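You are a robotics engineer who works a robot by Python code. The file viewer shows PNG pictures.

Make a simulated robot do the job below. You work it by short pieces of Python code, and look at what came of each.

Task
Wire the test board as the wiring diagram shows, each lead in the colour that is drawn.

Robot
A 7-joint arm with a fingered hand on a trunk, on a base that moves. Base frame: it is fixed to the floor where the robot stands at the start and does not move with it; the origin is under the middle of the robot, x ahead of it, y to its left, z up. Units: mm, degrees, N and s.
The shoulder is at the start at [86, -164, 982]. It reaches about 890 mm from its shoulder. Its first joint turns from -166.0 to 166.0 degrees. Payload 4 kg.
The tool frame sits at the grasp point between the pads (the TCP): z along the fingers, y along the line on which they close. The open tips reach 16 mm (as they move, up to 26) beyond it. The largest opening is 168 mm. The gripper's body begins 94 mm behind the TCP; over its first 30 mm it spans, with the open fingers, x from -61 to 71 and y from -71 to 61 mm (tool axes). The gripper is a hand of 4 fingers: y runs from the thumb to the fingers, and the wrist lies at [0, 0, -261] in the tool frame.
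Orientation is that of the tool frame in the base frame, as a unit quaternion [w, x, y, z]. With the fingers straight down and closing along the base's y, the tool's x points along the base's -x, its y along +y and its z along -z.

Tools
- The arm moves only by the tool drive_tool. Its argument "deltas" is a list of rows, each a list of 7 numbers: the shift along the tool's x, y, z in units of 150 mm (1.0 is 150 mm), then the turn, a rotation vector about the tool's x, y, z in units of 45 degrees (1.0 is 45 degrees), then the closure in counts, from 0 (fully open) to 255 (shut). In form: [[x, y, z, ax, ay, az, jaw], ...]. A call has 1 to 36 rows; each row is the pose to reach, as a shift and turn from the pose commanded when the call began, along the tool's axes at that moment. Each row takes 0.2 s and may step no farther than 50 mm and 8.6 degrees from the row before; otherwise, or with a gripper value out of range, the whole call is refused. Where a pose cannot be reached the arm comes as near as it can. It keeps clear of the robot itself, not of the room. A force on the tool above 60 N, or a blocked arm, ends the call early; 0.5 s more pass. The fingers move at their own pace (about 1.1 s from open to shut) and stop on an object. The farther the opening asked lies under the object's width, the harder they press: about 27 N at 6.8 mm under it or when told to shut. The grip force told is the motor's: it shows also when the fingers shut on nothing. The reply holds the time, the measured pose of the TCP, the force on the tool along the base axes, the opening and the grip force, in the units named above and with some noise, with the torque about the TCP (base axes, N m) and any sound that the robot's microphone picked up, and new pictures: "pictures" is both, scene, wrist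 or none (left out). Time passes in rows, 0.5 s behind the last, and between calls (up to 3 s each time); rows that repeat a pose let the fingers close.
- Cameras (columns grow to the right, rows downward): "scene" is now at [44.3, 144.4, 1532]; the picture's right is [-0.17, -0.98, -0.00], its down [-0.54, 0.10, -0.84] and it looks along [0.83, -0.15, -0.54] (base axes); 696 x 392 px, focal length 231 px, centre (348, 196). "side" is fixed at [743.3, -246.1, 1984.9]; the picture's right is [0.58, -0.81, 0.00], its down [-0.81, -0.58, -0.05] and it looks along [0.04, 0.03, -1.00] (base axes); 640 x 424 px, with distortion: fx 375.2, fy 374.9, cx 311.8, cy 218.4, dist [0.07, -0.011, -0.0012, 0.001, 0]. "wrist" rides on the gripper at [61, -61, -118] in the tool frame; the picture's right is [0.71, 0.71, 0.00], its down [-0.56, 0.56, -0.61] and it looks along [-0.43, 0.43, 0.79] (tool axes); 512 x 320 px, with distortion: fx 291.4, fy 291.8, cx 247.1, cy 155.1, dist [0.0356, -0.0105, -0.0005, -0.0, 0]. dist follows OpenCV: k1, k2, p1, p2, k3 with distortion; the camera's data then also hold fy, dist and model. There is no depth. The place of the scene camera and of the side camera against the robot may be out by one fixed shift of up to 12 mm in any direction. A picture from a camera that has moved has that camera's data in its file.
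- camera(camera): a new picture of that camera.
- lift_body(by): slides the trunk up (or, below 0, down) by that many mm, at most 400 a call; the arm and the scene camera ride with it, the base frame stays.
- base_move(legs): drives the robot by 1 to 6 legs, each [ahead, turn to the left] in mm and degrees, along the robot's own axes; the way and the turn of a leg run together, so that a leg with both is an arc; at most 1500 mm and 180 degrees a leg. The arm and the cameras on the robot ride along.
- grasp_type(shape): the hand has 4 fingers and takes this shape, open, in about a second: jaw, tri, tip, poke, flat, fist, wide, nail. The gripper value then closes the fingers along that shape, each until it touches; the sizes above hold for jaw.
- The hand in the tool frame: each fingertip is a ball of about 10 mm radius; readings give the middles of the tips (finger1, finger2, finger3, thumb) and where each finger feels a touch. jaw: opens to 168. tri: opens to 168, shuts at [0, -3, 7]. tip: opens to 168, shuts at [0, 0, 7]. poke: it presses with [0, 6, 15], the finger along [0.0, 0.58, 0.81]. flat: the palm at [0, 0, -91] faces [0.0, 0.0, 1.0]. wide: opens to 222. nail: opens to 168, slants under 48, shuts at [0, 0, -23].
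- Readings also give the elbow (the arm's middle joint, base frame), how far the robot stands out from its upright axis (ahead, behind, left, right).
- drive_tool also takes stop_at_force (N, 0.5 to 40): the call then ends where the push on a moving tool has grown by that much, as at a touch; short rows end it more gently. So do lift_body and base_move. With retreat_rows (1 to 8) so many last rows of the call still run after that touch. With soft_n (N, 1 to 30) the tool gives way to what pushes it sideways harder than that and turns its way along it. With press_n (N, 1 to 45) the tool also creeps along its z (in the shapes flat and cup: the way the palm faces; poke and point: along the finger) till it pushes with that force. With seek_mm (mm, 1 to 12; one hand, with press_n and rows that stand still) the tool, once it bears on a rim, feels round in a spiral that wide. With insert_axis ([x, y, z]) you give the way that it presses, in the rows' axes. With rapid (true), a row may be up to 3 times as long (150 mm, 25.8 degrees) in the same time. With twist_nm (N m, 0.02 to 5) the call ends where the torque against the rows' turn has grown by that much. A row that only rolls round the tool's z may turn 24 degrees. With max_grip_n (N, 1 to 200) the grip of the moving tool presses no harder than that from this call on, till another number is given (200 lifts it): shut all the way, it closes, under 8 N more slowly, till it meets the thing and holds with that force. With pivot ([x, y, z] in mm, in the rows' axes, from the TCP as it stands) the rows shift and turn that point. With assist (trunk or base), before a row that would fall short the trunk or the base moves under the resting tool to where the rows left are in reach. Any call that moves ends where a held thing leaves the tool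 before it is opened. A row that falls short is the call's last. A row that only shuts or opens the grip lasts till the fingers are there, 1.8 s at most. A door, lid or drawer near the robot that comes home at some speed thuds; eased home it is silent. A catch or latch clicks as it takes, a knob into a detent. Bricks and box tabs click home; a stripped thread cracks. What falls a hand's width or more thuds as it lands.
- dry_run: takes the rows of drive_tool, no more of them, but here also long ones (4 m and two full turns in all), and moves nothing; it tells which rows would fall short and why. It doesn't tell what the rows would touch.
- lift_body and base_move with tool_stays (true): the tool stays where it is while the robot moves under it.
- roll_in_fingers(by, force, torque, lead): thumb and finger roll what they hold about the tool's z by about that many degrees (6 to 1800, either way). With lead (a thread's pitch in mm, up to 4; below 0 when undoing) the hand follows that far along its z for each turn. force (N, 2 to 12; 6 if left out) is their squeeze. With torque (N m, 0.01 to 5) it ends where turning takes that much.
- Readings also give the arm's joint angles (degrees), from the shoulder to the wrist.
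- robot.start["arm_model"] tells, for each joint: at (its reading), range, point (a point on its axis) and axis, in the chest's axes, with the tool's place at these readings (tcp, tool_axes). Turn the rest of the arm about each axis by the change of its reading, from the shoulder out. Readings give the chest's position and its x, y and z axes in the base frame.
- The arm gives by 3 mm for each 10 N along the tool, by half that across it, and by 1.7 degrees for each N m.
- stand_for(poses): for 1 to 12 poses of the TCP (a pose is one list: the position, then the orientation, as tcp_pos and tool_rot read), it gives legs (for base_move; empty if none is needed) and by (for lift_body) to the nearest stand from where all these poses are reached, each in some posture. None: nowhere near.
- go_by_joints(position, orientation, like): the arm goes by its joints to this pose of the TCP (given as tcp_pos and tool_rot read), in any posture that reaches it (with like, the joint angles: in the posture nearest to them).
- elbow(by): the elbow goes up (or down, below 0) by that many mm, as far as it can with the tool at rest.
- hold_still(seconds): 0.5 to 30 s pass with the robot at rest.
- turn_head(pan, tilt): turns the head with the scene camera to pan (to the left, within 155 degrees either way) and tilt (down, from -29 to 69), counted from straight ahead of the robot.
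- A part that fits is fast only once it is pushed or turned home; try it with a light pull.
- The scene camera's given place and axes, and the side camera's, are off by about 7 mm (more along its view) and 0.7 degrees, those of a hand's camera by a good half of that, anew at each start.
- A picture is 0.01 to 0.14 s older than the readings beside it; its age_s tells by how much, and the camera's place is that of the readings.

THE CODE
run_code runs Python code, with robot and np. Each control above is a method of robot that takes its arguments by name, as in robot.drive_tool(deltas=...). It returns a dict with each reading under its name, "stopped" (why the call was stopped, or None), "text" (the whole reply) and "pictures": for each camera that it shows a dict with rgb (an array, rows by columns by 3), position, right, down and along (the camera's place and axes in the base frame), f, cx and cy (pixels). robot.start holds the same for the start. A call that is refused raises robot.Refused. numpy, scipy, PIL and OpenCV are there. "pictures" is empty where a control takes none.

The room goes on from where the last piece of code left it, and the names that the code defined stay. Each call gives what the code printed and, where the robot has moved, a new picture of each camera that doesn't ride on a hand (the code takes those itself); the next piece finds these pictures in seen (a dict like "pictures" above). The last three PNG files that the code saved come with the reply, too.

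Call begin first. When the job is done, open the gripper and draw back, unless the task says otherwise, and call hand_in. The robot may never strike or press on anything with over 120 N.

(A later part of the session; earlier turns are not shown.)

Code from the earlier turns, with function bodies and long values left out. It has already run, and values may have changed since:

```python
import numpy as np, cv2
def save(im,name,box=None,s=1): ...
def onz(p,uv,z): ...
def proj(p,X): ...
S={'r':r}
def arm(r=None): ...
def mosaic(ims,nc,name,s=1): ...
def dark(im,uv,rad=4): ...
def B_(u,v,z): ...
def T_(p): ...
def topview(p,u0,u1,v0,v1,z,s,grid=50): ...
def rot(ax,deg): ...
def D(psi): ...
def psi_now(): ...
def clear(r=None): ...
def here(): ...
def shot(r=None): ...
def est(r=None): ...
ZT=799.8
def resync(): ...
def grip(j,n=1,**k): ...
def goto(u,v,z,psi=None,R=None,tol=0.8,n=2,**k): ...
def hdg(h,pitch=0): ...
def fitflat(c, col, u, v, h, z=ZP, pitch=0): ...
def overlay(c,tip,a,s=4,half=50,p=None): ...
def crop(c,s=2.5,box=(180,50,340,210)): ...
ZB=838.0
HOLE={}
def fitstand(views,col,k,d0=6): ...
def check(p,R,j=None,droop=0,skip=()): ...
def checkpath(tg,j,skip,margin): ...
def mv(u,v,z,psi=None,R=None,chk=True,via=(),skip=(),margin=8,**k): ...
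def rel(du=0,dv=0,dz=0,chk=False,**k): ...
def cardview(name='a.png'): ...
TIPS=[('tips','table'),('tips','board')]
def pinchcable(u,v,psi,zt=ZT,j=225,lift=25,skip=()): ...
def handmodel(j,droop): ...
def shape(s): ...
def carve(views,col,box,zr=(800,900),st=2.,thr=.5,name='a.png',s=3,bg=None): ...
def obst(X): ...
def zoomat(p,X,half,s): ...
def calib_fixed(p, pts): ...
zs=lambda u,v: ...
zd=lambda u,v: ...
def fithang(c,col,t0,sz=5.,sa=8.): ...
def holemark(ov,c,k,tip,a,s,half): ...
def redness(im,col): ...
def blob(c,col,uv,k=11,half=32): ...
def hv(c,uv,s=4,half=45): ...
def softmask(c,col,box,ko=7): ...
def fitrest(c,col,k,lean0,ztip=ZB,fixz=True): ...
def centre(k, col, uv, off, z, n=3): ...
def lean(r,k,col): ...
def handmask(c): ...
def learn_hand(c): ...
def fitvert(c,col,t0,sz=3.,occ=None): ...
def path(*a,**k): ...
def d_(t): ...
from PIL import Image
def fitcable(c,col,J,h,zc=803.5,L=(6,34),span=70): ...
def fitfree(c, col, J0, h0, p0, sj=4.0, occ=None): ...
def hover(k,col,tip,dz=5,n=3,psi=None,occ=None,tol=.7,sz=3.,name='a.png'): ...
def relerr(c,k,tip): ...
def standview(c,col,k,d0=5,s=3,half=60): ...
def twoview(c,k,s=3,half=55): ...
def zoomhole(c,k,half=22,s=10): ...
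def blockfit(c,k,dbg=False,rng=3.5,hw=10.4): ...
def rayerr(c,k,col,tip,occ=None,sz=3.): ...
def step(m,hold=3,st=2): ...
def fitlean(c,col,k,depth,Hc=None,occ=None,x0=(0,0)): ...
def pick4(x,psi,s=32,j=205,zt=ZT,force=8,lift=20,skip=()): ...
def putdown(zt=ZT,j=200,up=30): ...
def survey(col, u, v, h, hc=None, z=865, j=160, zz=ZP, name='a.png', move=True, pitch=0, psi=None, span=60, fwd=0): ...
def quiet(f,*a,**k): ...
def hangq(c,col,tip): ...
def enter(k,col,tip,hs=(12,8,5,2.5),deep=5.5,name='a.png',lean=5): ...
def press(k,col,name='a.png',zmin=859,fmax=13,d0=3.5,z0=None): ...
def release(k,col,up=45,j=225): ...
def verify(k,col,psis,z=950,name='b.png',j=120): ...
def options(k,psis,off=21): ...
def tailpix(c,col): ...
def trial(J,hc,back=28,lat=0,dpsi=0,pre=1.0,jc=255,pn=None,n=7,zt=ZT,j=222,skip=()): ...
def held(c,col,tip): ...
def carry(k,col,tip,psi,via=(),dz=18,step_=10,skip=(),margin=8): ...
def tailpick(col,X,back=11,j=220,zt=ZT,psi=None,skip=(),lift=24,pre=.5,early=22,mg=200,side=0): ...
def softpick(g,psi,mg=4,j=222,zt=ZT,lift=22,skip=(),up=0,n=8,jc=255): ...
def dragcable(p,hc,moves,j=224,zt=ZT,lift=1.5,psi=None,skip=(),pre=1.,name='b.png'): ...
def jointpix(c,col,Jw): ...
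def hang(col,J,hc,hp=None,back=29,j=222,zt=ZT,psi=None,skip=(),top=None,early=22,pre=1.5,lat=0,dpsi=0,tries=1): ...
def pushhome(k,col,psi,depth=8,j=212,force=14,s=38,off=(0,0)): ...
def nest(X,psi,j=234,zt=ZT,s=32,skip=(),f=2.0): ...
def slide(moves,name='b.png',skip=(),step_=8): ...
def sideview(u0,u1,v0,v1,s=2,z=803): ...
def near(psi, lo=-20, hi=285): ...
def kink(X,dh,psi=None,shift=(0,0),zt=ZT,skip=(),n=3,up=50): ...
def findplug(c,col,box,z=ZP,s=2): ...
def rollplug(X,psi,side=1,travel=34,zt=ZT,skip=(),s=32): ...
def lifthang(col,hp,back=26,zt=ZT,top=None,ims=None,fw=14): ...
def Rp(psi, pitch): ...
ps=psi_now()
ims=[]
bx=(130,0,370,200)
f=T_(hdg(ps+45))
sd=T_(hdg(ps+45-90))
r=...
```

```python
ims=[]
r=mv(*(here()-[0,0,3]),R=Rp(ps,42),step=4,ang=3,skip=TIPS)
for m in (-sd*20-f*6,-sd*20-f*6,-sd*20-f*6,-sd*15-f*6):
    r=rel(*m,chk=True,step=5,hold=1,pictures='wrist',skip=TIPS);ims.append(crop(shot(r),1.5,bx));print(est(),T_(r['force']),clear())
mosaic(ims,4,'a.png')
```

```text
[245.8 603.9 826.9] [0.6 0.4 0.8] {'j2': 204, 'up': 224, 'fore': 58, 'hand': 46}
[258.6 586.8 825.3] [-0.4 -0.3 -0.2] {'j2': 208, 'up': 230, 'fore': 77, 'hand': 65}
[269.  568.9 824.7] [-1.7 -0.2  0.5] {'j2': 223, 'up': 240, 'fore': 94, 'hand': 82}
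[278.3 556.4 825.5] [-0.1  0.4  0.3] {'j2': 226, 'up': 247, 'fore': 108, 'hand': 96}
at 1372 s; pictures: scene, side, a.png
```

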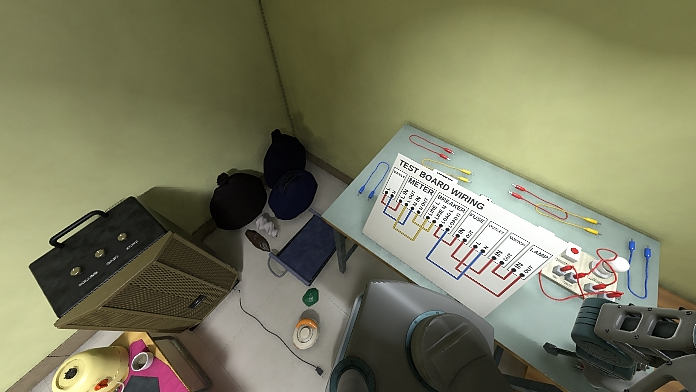

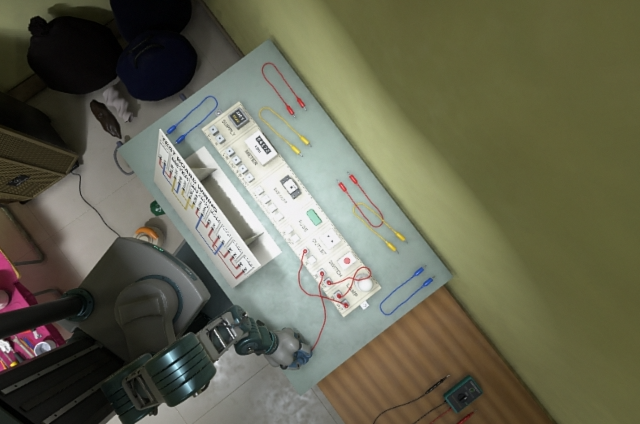

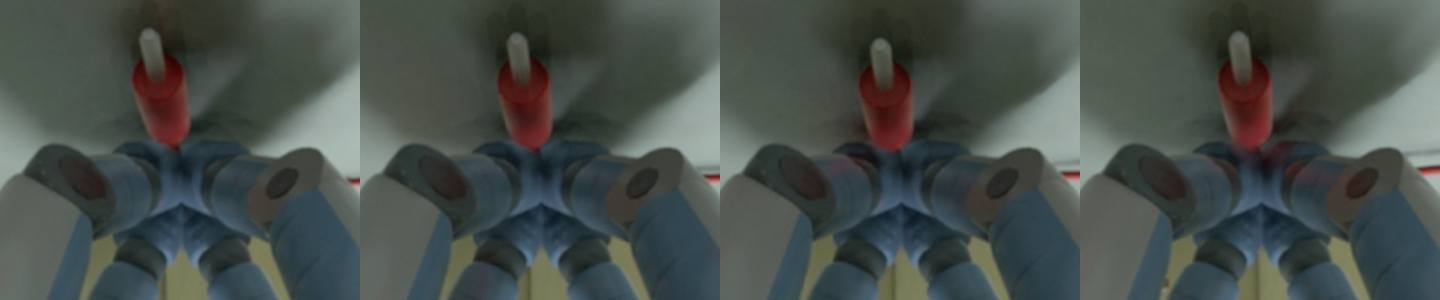

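```python
r=mv(*(here()+[0,0,8]),ps,step=5,ang=4,skip=TIPS)
r=quiet(mv,*(here()[:2]),815,chk=False,step=3,stop_at_force=2);grip(215,4);rel(dz=45,step=8,hold=1);resync()
r=mv(235,540,880,150,j=140,hold=2,pictures='wrist');c=shot(r);L=findplug(c,'red',(170,330,480,620));print(L)
Image.fromarray(np.hstack([topview(c,170,330,470,630,806,3.5,25),sideview(50,370,470,790,1.75)])).save('a.png')
```

```text
[array([231.7, 532.6, 244.7])]
at 1380 s; pictures: scene, side, a.png
```

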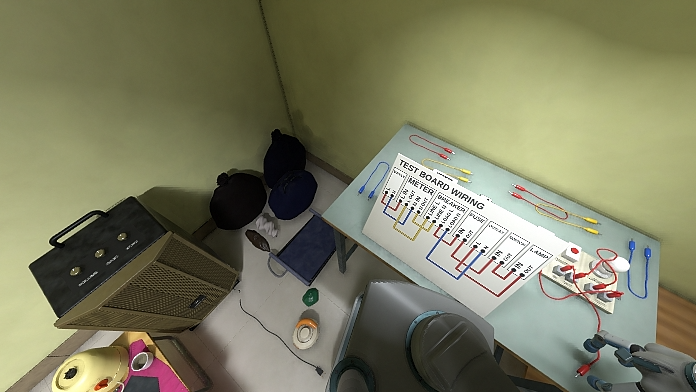

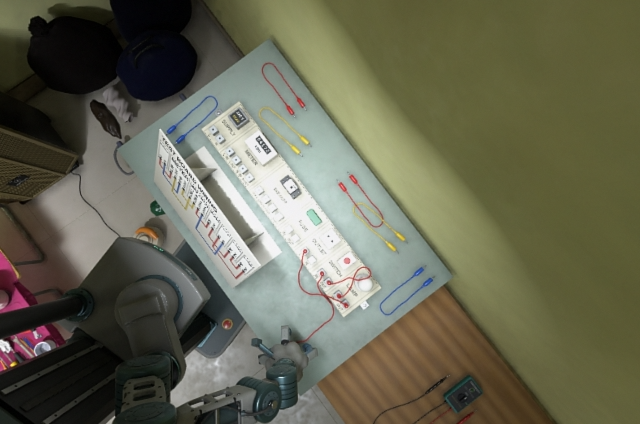

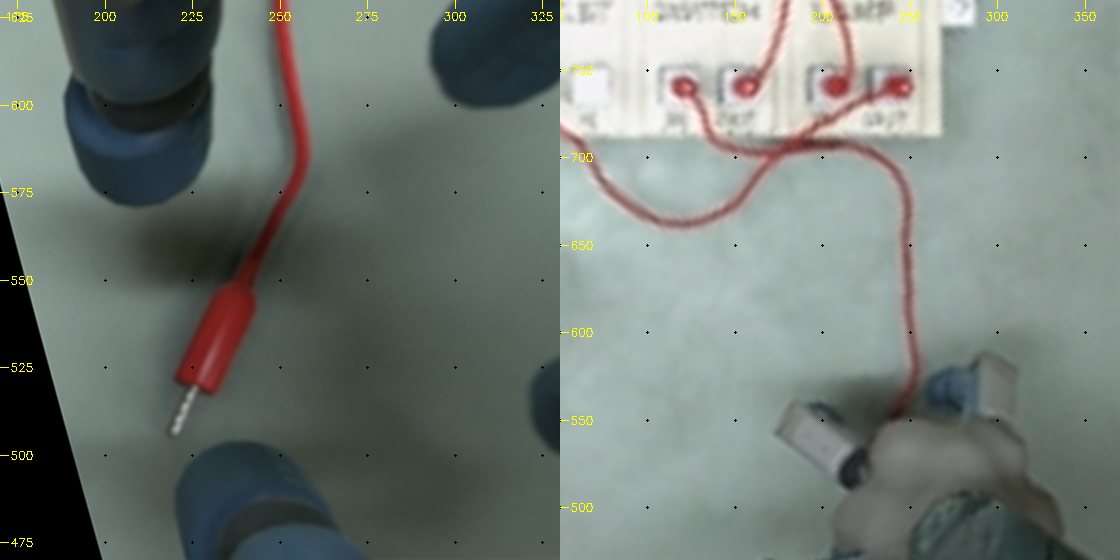

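```python
X=L[0];ps=X[2]-225   # tail on the camera side
ps=ps+360 if ps<-20 else ps
print(ps)
# turn anticlockwise so that the range of the wrist suffices
mv(232,533,870,ps+60,j=234);c=nest(X,ps,f=3.5);ims=[crop(c,1.5,(130,0,370,200))]
for w in [(245,515,ps+35),(262,515,ps+70),(280,525,ps+105),(292,520,ps+120)]:
    r=mv(w[0],w[1],here()[2],w[2],step=5,ang=4,skip=TIPS,pictures='wrist',hold=2);ims.append(crop(shot(r),1.5,(130,0,370,200)));print(est(),T_(r['mean force']))
mosaic(ims,5,'a.png',.8);Image.fromarray(sideview(50,370,470,790,1.75)).save('b.png')
```

```text
19.73003859060026
nested at [232.7 534.9 822.7] F [ 0.  -0.3  2. ]
[243.7 514.9 821.7] [-1.   0.7  3.2]
[259.5 514.6 821.9] [-0.6 -0.3  2.6]
[278.  524.3 821.7] [-0.9 -0.8  3.9]
[292.1 520.  822.9] [-0.  -0.3  2.4]
at 1398 s; pictures: scene, side, a.png, b.png
```

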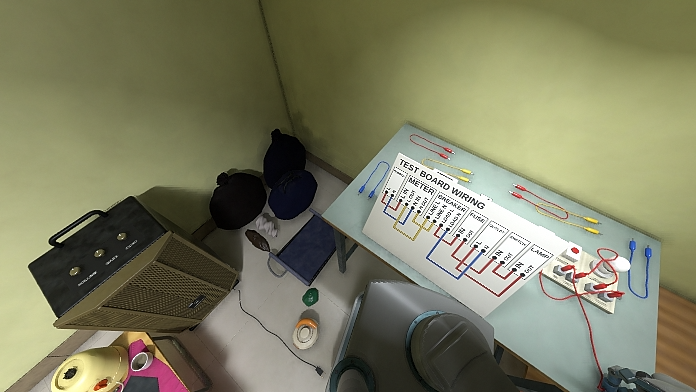

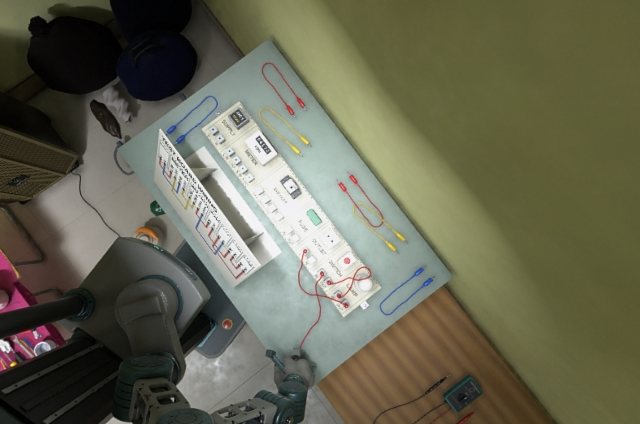

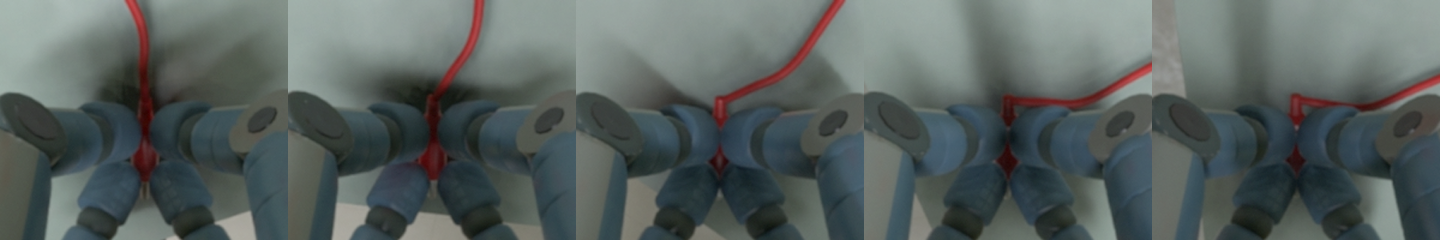

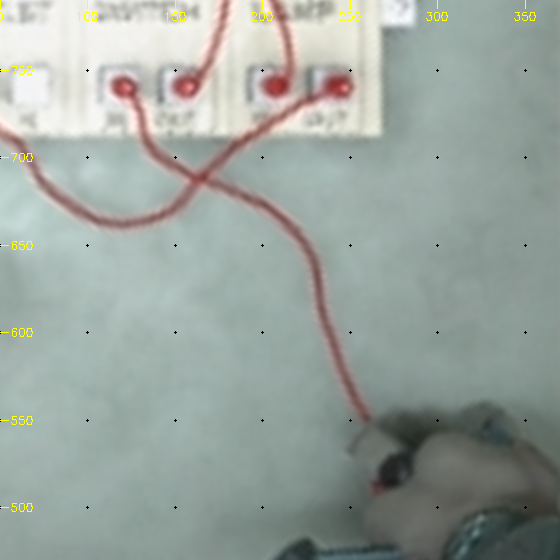

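```python
p0=psi_now()
slide([(240,520,p0-20),(180,535,p0-50),(135,565,p0-80),(108,595,p0-105)],name='c.png')
r=rel(dz=50,step=8,hold=1);resync()
r=mv(110,600,880,75,j=140,hold=2,pictures='wrist');c=shot(r);L=findplug(c,'red',(40,200,520,680));print(L)
Image.fromarray(topview(c,40,200,530,690,806,3.5,25)).save('a.png')
```

```text
[240.  521.3 822.5] [1.1 0.5 1.8]
   [178.3 535.6 821.6] [ 1.3 -0.7  4.4]
   [134.8 564.4 821.2] [ 1.8 -0.4  3.7]
   [107.  594.8 821.5] [ 0.8 -0.7  4.3]
[array([104.9, 612.6, 113.4])]
at 1411 s; pictures: scene, side, c.png, a.png
```

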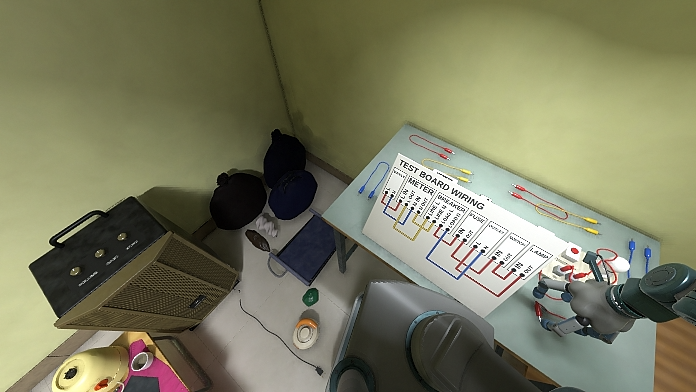

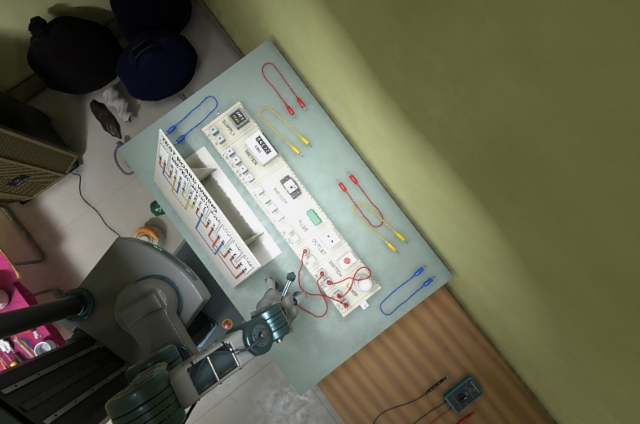

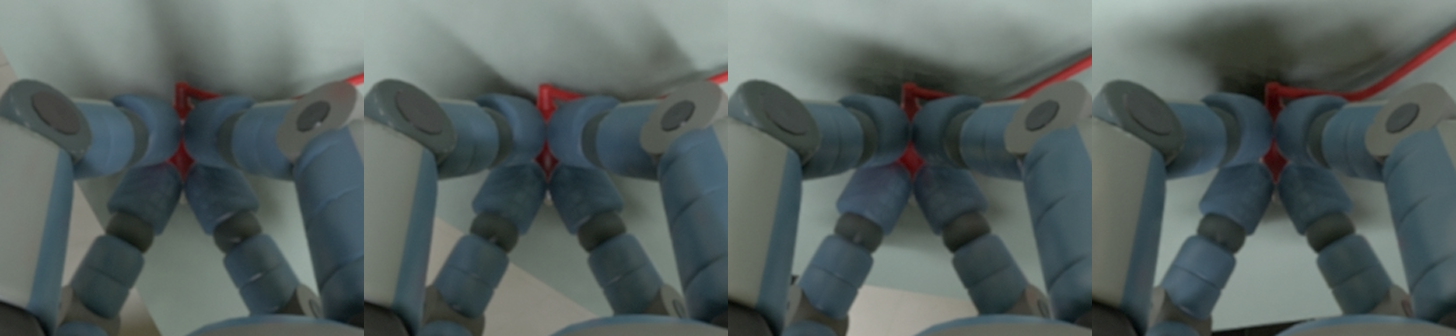

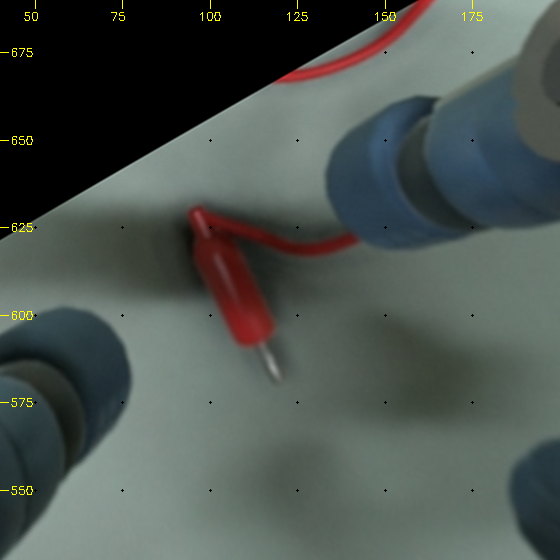

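```python
def nest(X,psi,j=234,zt=ZT,s=32,skip=(),f=3.0):
    a=T_(hdg(X[2]))[:2];g=X[:2]-(s-30)*a
    goto(g[0],g[1],zt+42,psi,j=j,step=15,hold=1,skip=TIPS+list(skip),tol=.7)
    r=quiet(mv,g[0],g[1],zt+16,chk=False,step=3,stop_at_force=f)
    for i in range(4):
        r=rel(dz=-.7,hold=2,pictures='wrist')
        if T_(r['mean force'])[2]>2:break
    print('nested at',est(),'F',T_(r['mean force']));return shot(r)
X,q=fitflat(c,'red',106,605,295);print(X,q)
X2=kink(X,-70,psi=X[2]-225+0,shift=(8,-6),n=3)
r=mv(110,600,880,85,j=140,hold=2,pictures='wrist');c=shot(r);L=findplug(c,'red',(40,200,520,680));print(L)
Image.fromarray(topview(c,40,200,530,690,806,3.5,25)).save('a.png')
```

```text
[107.3 606.4 296. ] 0.9486593008041382
nested at [106.8 608.  822.4] F [ 0.2 -0.3  3.1]
[array([ 85.5, 606.8, 225.1])]
at 1427 s; pictures: scene, side, c.png, a.png
```

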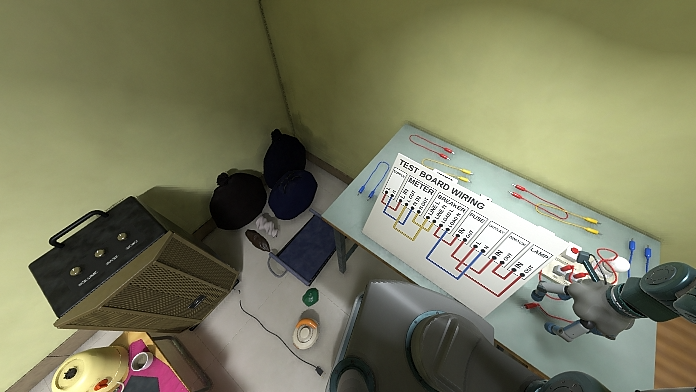

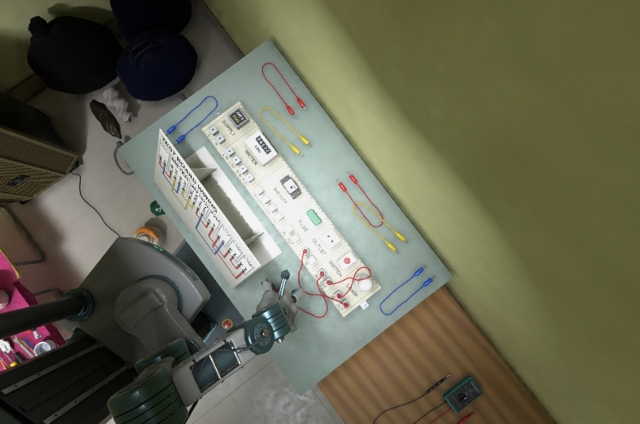

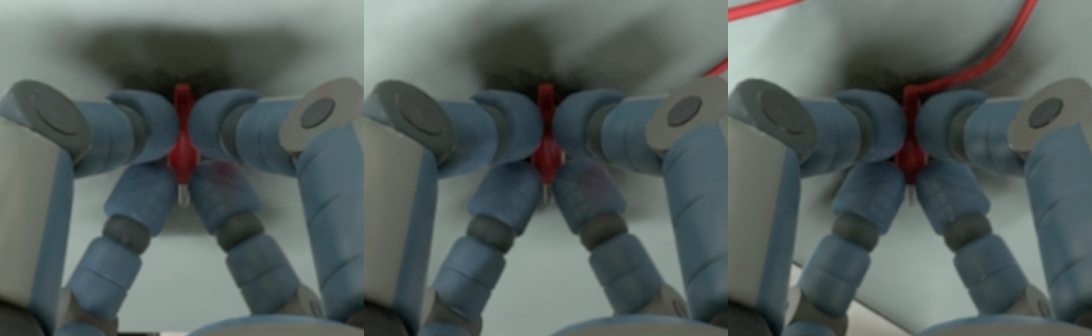

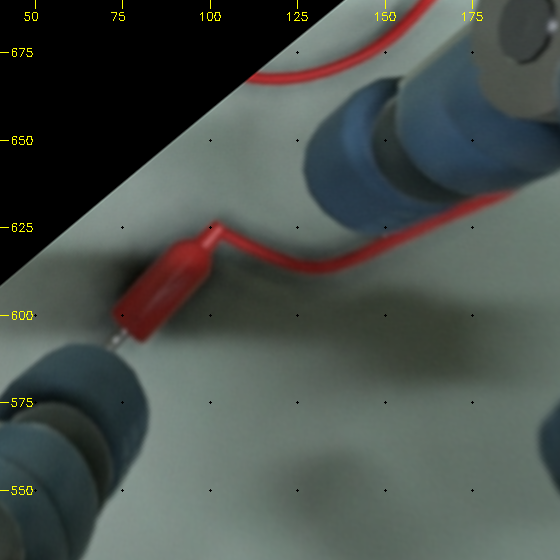

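```python
Jv=np.array([130.5,616.])+28*T_(hdg(172))[:2]
tip=hang('red',Jv,172,200,back=28,j=213)
```

```text
seated at [130.3 616.2 817.7] F2.5 | shut z820.8 F13.5 [[10, 0, 10], [0, 8, 9], [-10, 0, 10], [0, -9, 9]]
hanging tip [ 14.7 -16.1  73.7] offset 21.8 q [0.9 0.2] at [117.7 609.9 891.9] [[11, 0, 9], [0, 8, 9], [-9, 0, 10], [-1, -8, 9]]
at 1437 s; pictures: scene, side, a.png
```

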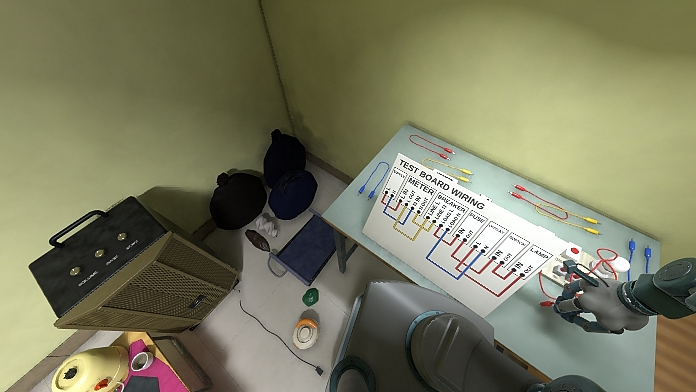

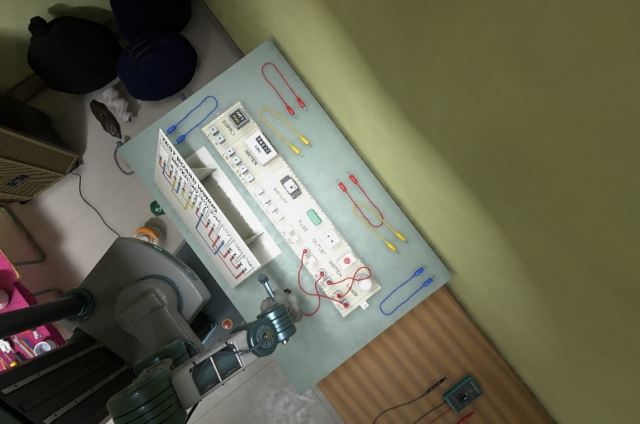

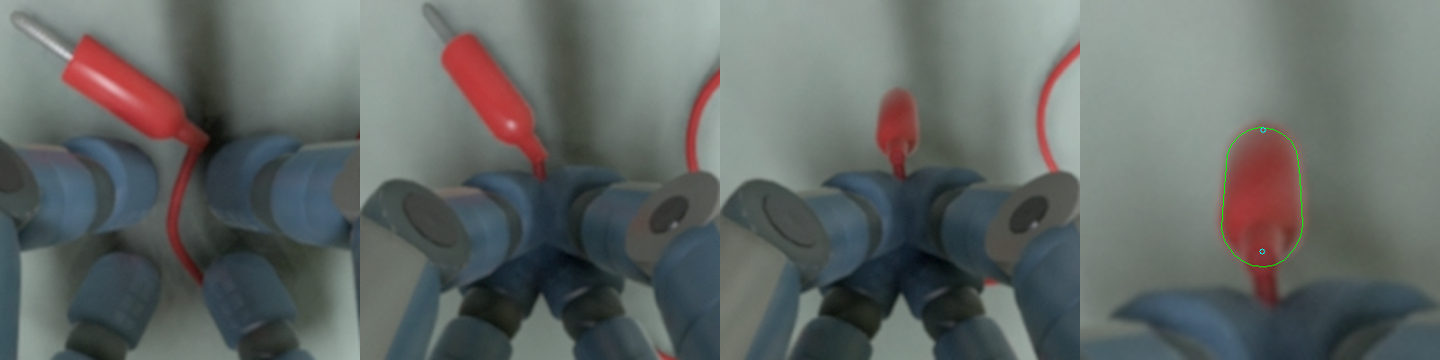

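```python
tip=np.array([15.4,-16.8,70.])
tip=carry(12,'red',tip,88,via=[(95,665,925,108),(45,700,942,95),(10,722,940,88)],dz=16,margin=3)
tip=enter(12,'red',tip,deep=7,lean=8)
```

```text
via [ 95 665 925 108] tip [ 15.1 -17.6  69.8] [0.9 0.3]
  via [ 45 700 942  95] tip [ 14.7 -17.9  70.1] [0.9 0.1]
  via [ 10 722 940  88] tip [ 14.9 -18.3  70.2] [0.8 0.1]
  via [  0. 730. 924.  88.] tip [ 15.1 -18.4  70.2] [0.8 0.1]
  tip [ 15.1 -18.3  70.1] height 16.9 ray err [-3.5  3.7] block [0.2 1. ] 0.24
  tip [ 15.3 -18.6  70.1] height 13.2 ray err [-0.6  0.2] block [-0.2  1.2] 0.21
  tip [ 15.4 -18.5  70. ] height 6.6 ray err [-0.8 -0.1] block [-0.  1.] 0.24
  tip [ 15.3 -18.5  70.1] height 5.3 ray err [0.3 0.3] block [0.4 1. ] 0.24
  tip [ 15.4 -18.5  70.1] height 1.5 ray err [-0.6 -0.2] block [-0.   1.4] 0.24
  tip [ 14.7 -17.5  70. ] height -7.8 ray err [ 1.4 -1.1] block [0.4 0.8] 0.22
at [  5.  724.4 901.5] F [-0.5 -0.2  0.3]
at 1455 s; pictures: scene, side, a.png
```

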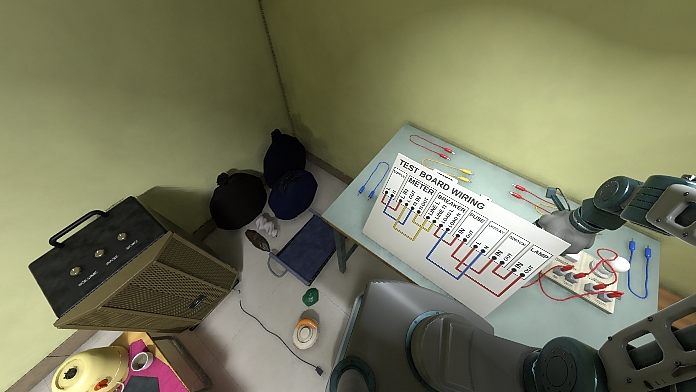

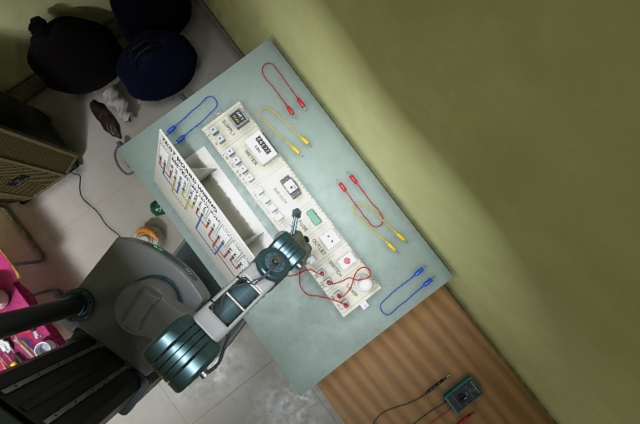

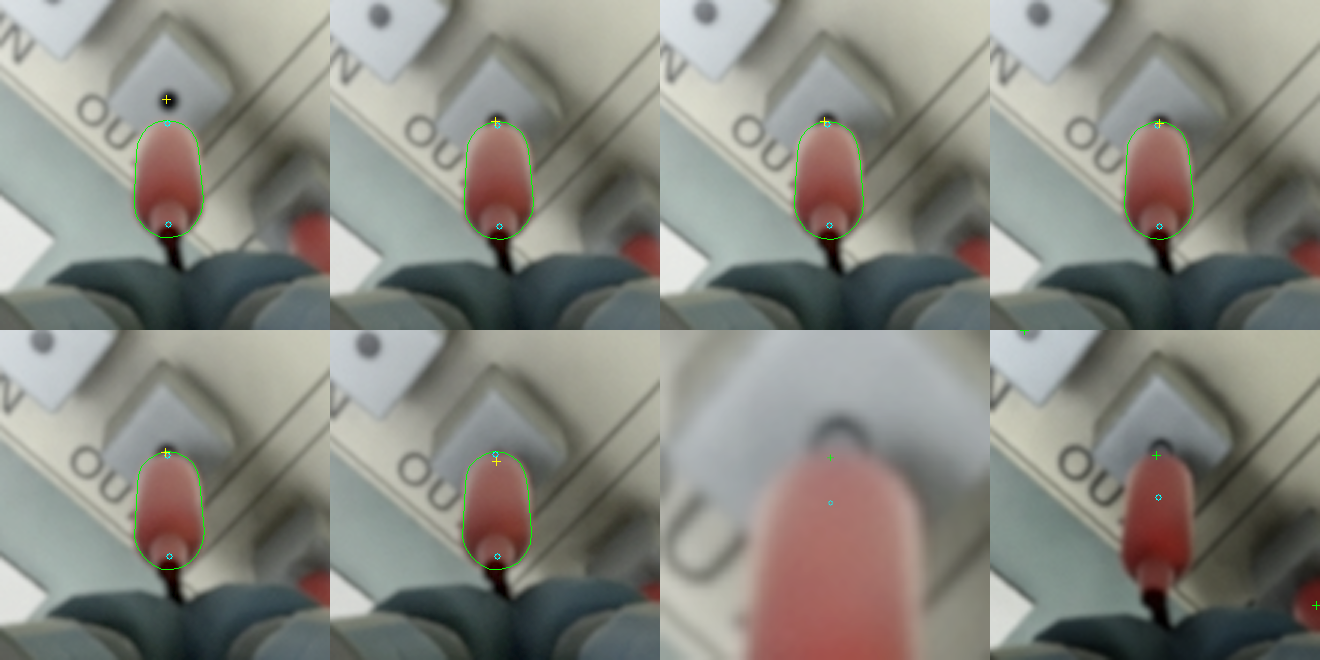

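```python
def finish(k,col,lean=8,zmin=862,up=55):
    step(T_(hdg(psi_now()+45))*lean*.8,1)
    snap=press(k,col,zmin=zmin)
    if snap:
        c=step([0,0,-1.5]);print(T_(S['r']['mean force']));release(k,col,up=up,j=230)
    return snap
snap=finish(12,'red')
```

```text
z898 F0.5 ln-0,-1 | z895 F0.4 ln2,-0 | z894 F0.3 ln3,3 | z889 F0.5 ln-0,-0 | z887 F0.2 ln1,0 | z884 F-0.1 ln-1,5 | z881 F0.1 ln-1,5 | z877 F0.1 ln-1,4 | z875 F-0.0 ln-2,4 | z871 F0.1 ln-2,4 | z868 F0.2 ln-2,4 | z865 F-0.1 ln-2,4 | z862 F0.1 ln-2,4 | z860 F-0.1 ln-2,4
at [  8.3 696.2 860.3] F [ 0.1  0.1 -0.1] snap False
at 1476 s; pictures: scene, side, a.png
```

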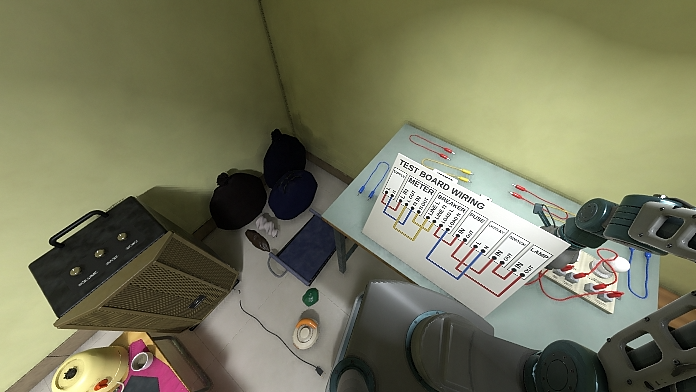

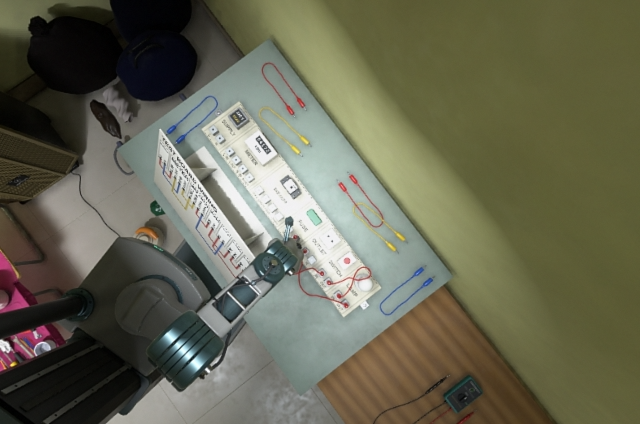

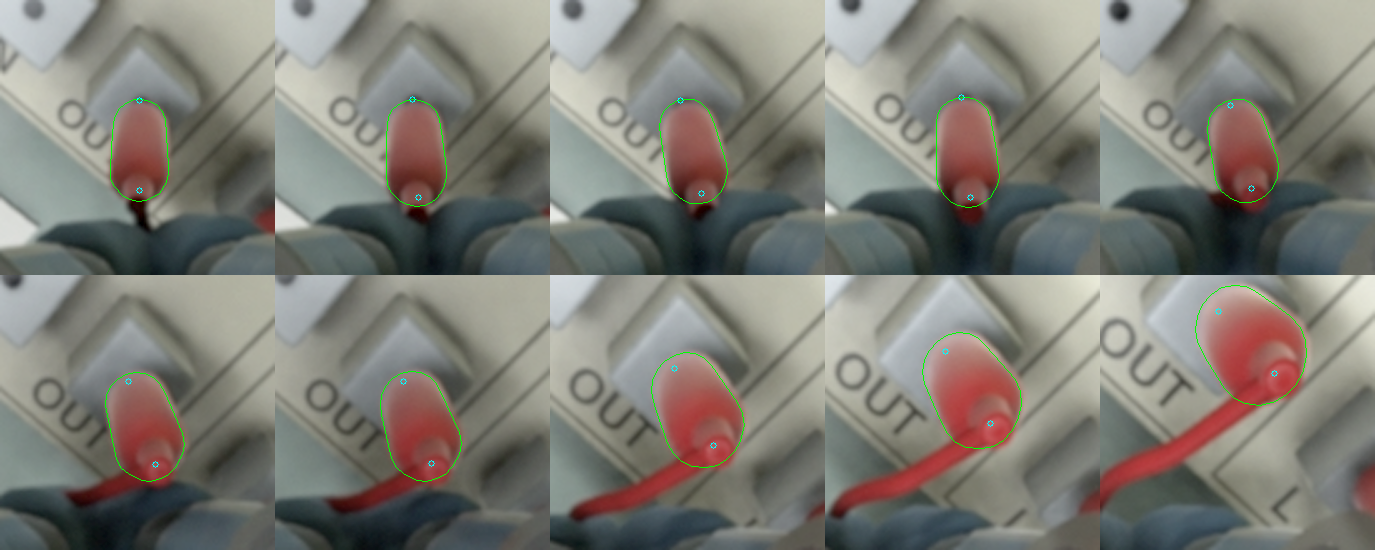

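```python
c=shot();save(c['rgb'],'a.png',s=2);print(clear(),check(S['cp'],S['cR'])[:3]);Image.fromarray(sideview(-150,250,560,860,2)).save('b.png')
```

```text
{'j2': 124, 'up': 197, 'fore': 22, 'hand': -12} [(9.4, 'wrist', 'card'), (9.5, 'f1', 'plug13'), (25.0, 'f1tip', 'blocks')]
at 1478 s; pictures: a.png, b.png
```

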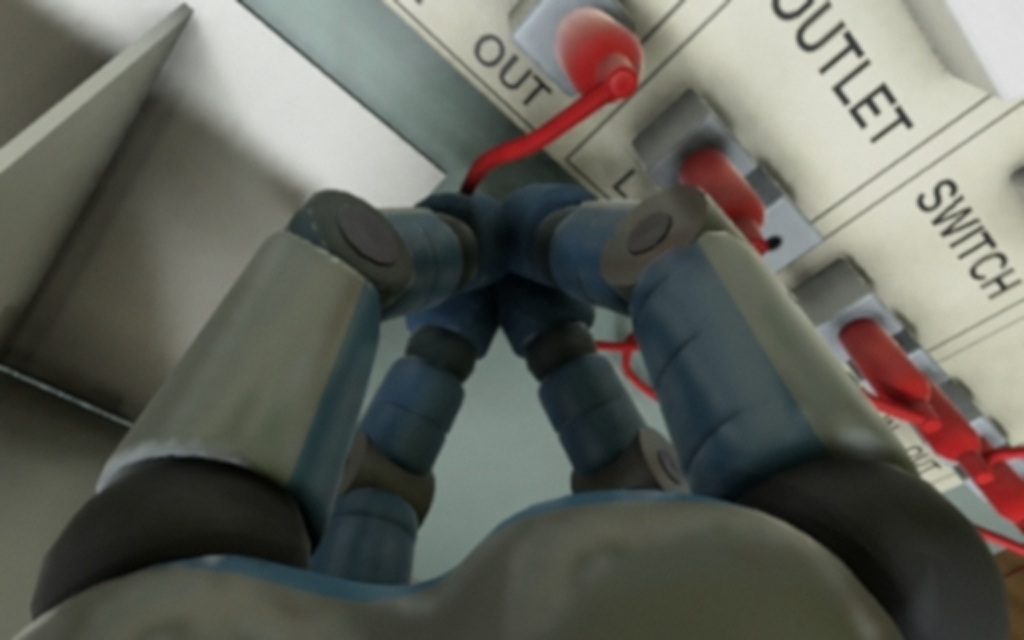

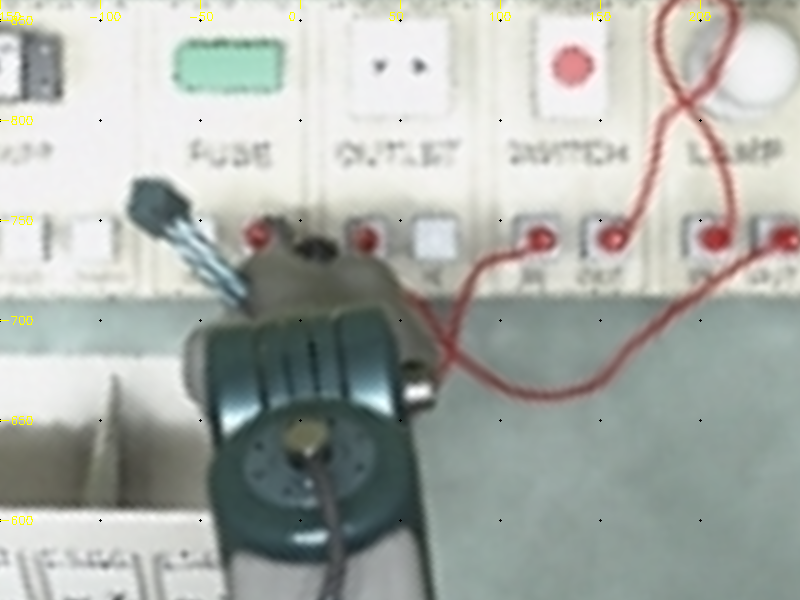

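```python
r=mv(20,708,892,step=5,margin=2);r=mv(18,728,930,step=6,margin=2);r=mv(0,742,940,80,step=8,j=190,hold=2,pictures='wrist');c1=shot(r)
r=mv(-18,742,940,45,hold=2,pictures='wrist');c2=shot(r)
x,t,a=fitstand([c1,c2],'red',12,4);mosaic([overlay(c1,t,a,3,55),overlay(c2,t,a,3,55)],2,'b.png')
assert x[2]<8 and np.hypot(*x[:2])<9
snap=pushhome(12,'red',45,3.5,off=x[3:5]+x[:2]*.3,s=37,j=208)
x=verify(12,'red',[45,100],z=965,j=170,name='c.png')
```

```text
socket 12 lean at top u,v; depth; shift [-2.8  5.7  0.4  0.1  0.2]
at [-17.4 748.  879.2] gap 9.2 grip 13.9 F [0.1 0.1 0.1] tips [[13, 0, 6], [0, 12, 6], [-15, 0, 6], [0, -11, 6]] touch [[4.7, -0.3, 5.7], [0.2, 6.7, 5.8], [-6.6, -0.3, 5.3], [0.8, -5.5, 6.4]] 
z878 F0.8 | z876 F2.3 | z874 F2.9 | z872 F2.5 | z871 F6.1 | z870 F7.9 | z869 F10.3 | z867 F7.7 | z865 F9.5 SNAP | z865 F15.7
up at [-17.7 749.1 924.4] None
socket 12 lean at top u,v; depth; shift [-1.1 -0.4 15.5  0.1  0.3]
at 1512 s; pictures: scene, side, b.png, c.png
```

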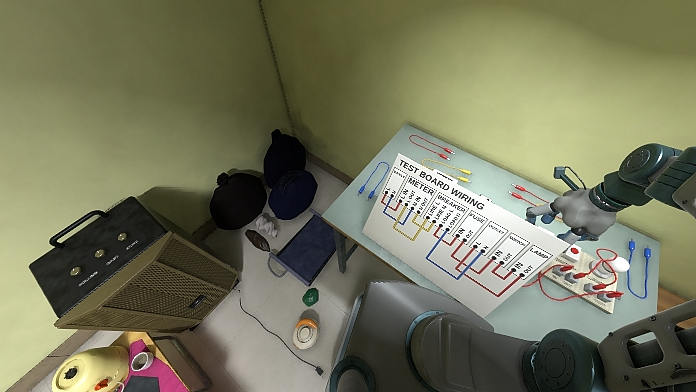

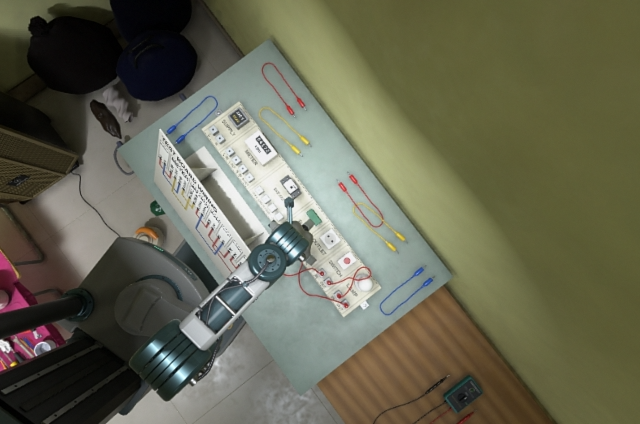

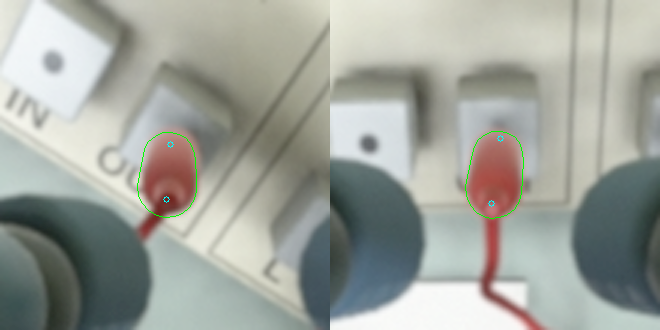

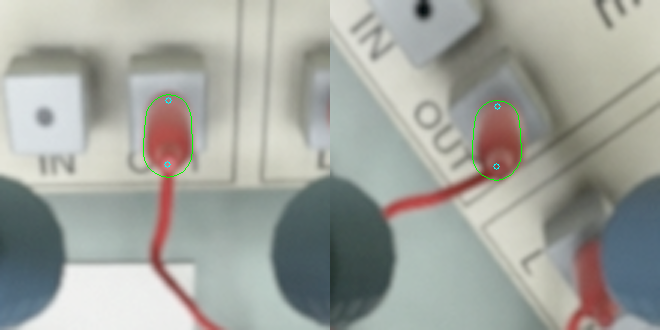

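```python
VS=[]
for u in (-110,-220,-320,-410):
    r=mv(u,752,965,45,j=110,step=25,hold=2,pictures='wrist');VS.append(shot(r));print(u,clear())
mosaic([c['rgb'][:200] for c in VS],2,'a.png',1.4)
MH={}
for c in VS:
    for k in range(1,12):
        uv=proj(c,B_(*HOLE[k]))[0]
        if 150<uv[0]<345 and 8<uv[1]<150:
            hu=dark(c['rgb'],uv);MH.setdefault(k,[]).append(T_(onz(c,hu,ZB))[:2]-HOLE[k][:2])
for k in sorted(MH): print(k,np.round(MH[k],1).tolist())
```

```text
-110 {'j2': 76, 'up': 151, 'fore': 139, 'hand': 41}
-220 {'j2': 61, 'up': 136, 'fore': 134, 'hand': 39}
  !! arm near card {'j2': -35, 'up': 46, 'fore': 137, 'hand': 39}
-320 {'j2': -35, 'up': 46, 'fore': 137, 'hand': 39}
-410 {'j2': 43, 'up': 119, 'fore': 141, 'hand': 40}
1 [[0.6, 1.8]]
2 [[0.7, 1.9]]
3 [[0.5, 1.7], [0.9, 2.1]]
4 [[0.5, 1.7]]
5 [[0.0, 5.3], [0.6, 1.8]]
6 [[0.5, 1.4], [-1.5, -3.8]]
7 [[0.5, 1.5]]
8 [[2.1, 0.0], [0.5, 1.6]]
9 [[1.0, 0.8]]
10 [[1.2, 0.8]]
11 [[0.2, 0.5]]
at 1519 s; pictures: scene, side, a.png
```

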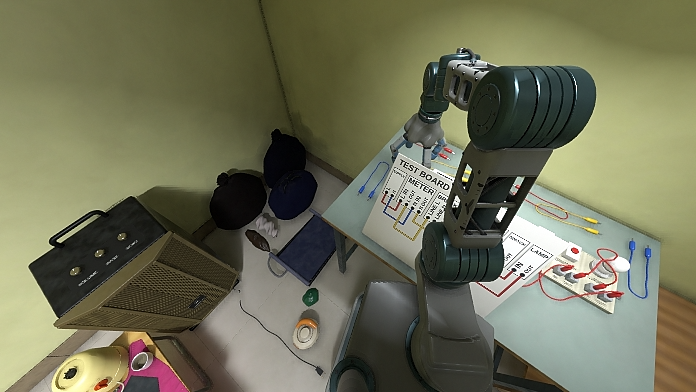

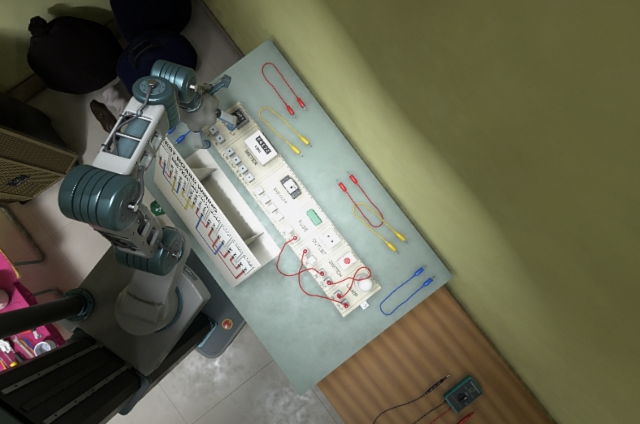

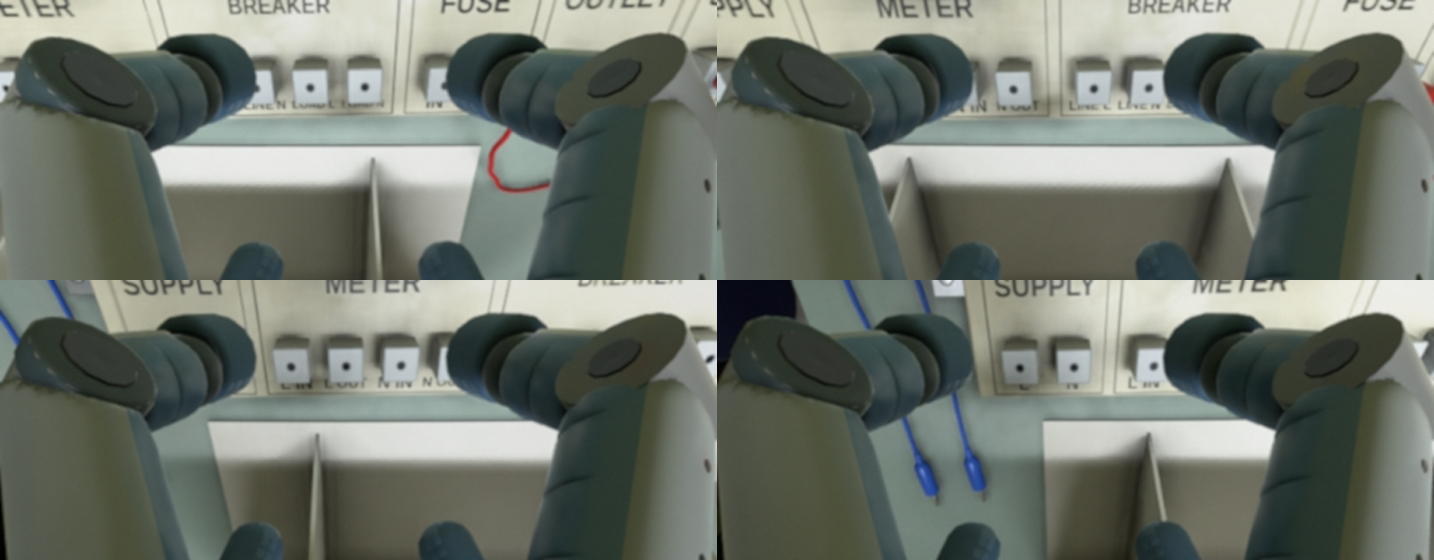

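```python
ims=[]
for c,(u0,u1) in zip(VS,[(-185,-60),(-280,-155),(-380,-255),(-465,-340)]):
    ims.append(topview(c,u0,u1,705,790,816,5.5,0));print(c['q'])
mosaic(ims,2,'a.png')
c=VS[3]
Image.fromarray(np.hstack([topview(VS[0],-120,20,640,730,803,3.5,25),topview(VS[3],-470,-330,640,730,803,3.5,25)])).save('b.png')
print(np.round(T_(arm()[0])),S['r']['trunk travel left (down, up)'])
```

```text
[68.4, -75.1, 10.4, 112.0, 0.3, 57.3, 158.5]
[61.5, -82.6, 18.0, 102.6, 0.4, 59.2, 172.5]
[9.9, -30.7, 6.2, 118.2, 0.1, 55.8, 172.6]
[-16.9, -3.5, 12.6, 109.0, 0.1, 58.6, 172.2]
[[-103.  332.  942.]
 [-195.  470. 1022.]
 [-195.  470. 1102.]
 [-252.  543. 1350.]
 [-373.  701. 1269.]
 [-411.  751. 1230.]
 [-411.  751. 1160.]
 [-411.  751.  969.]] [-584.0, 6.0]
at 1519 s; pictures: a.png, b.png
```

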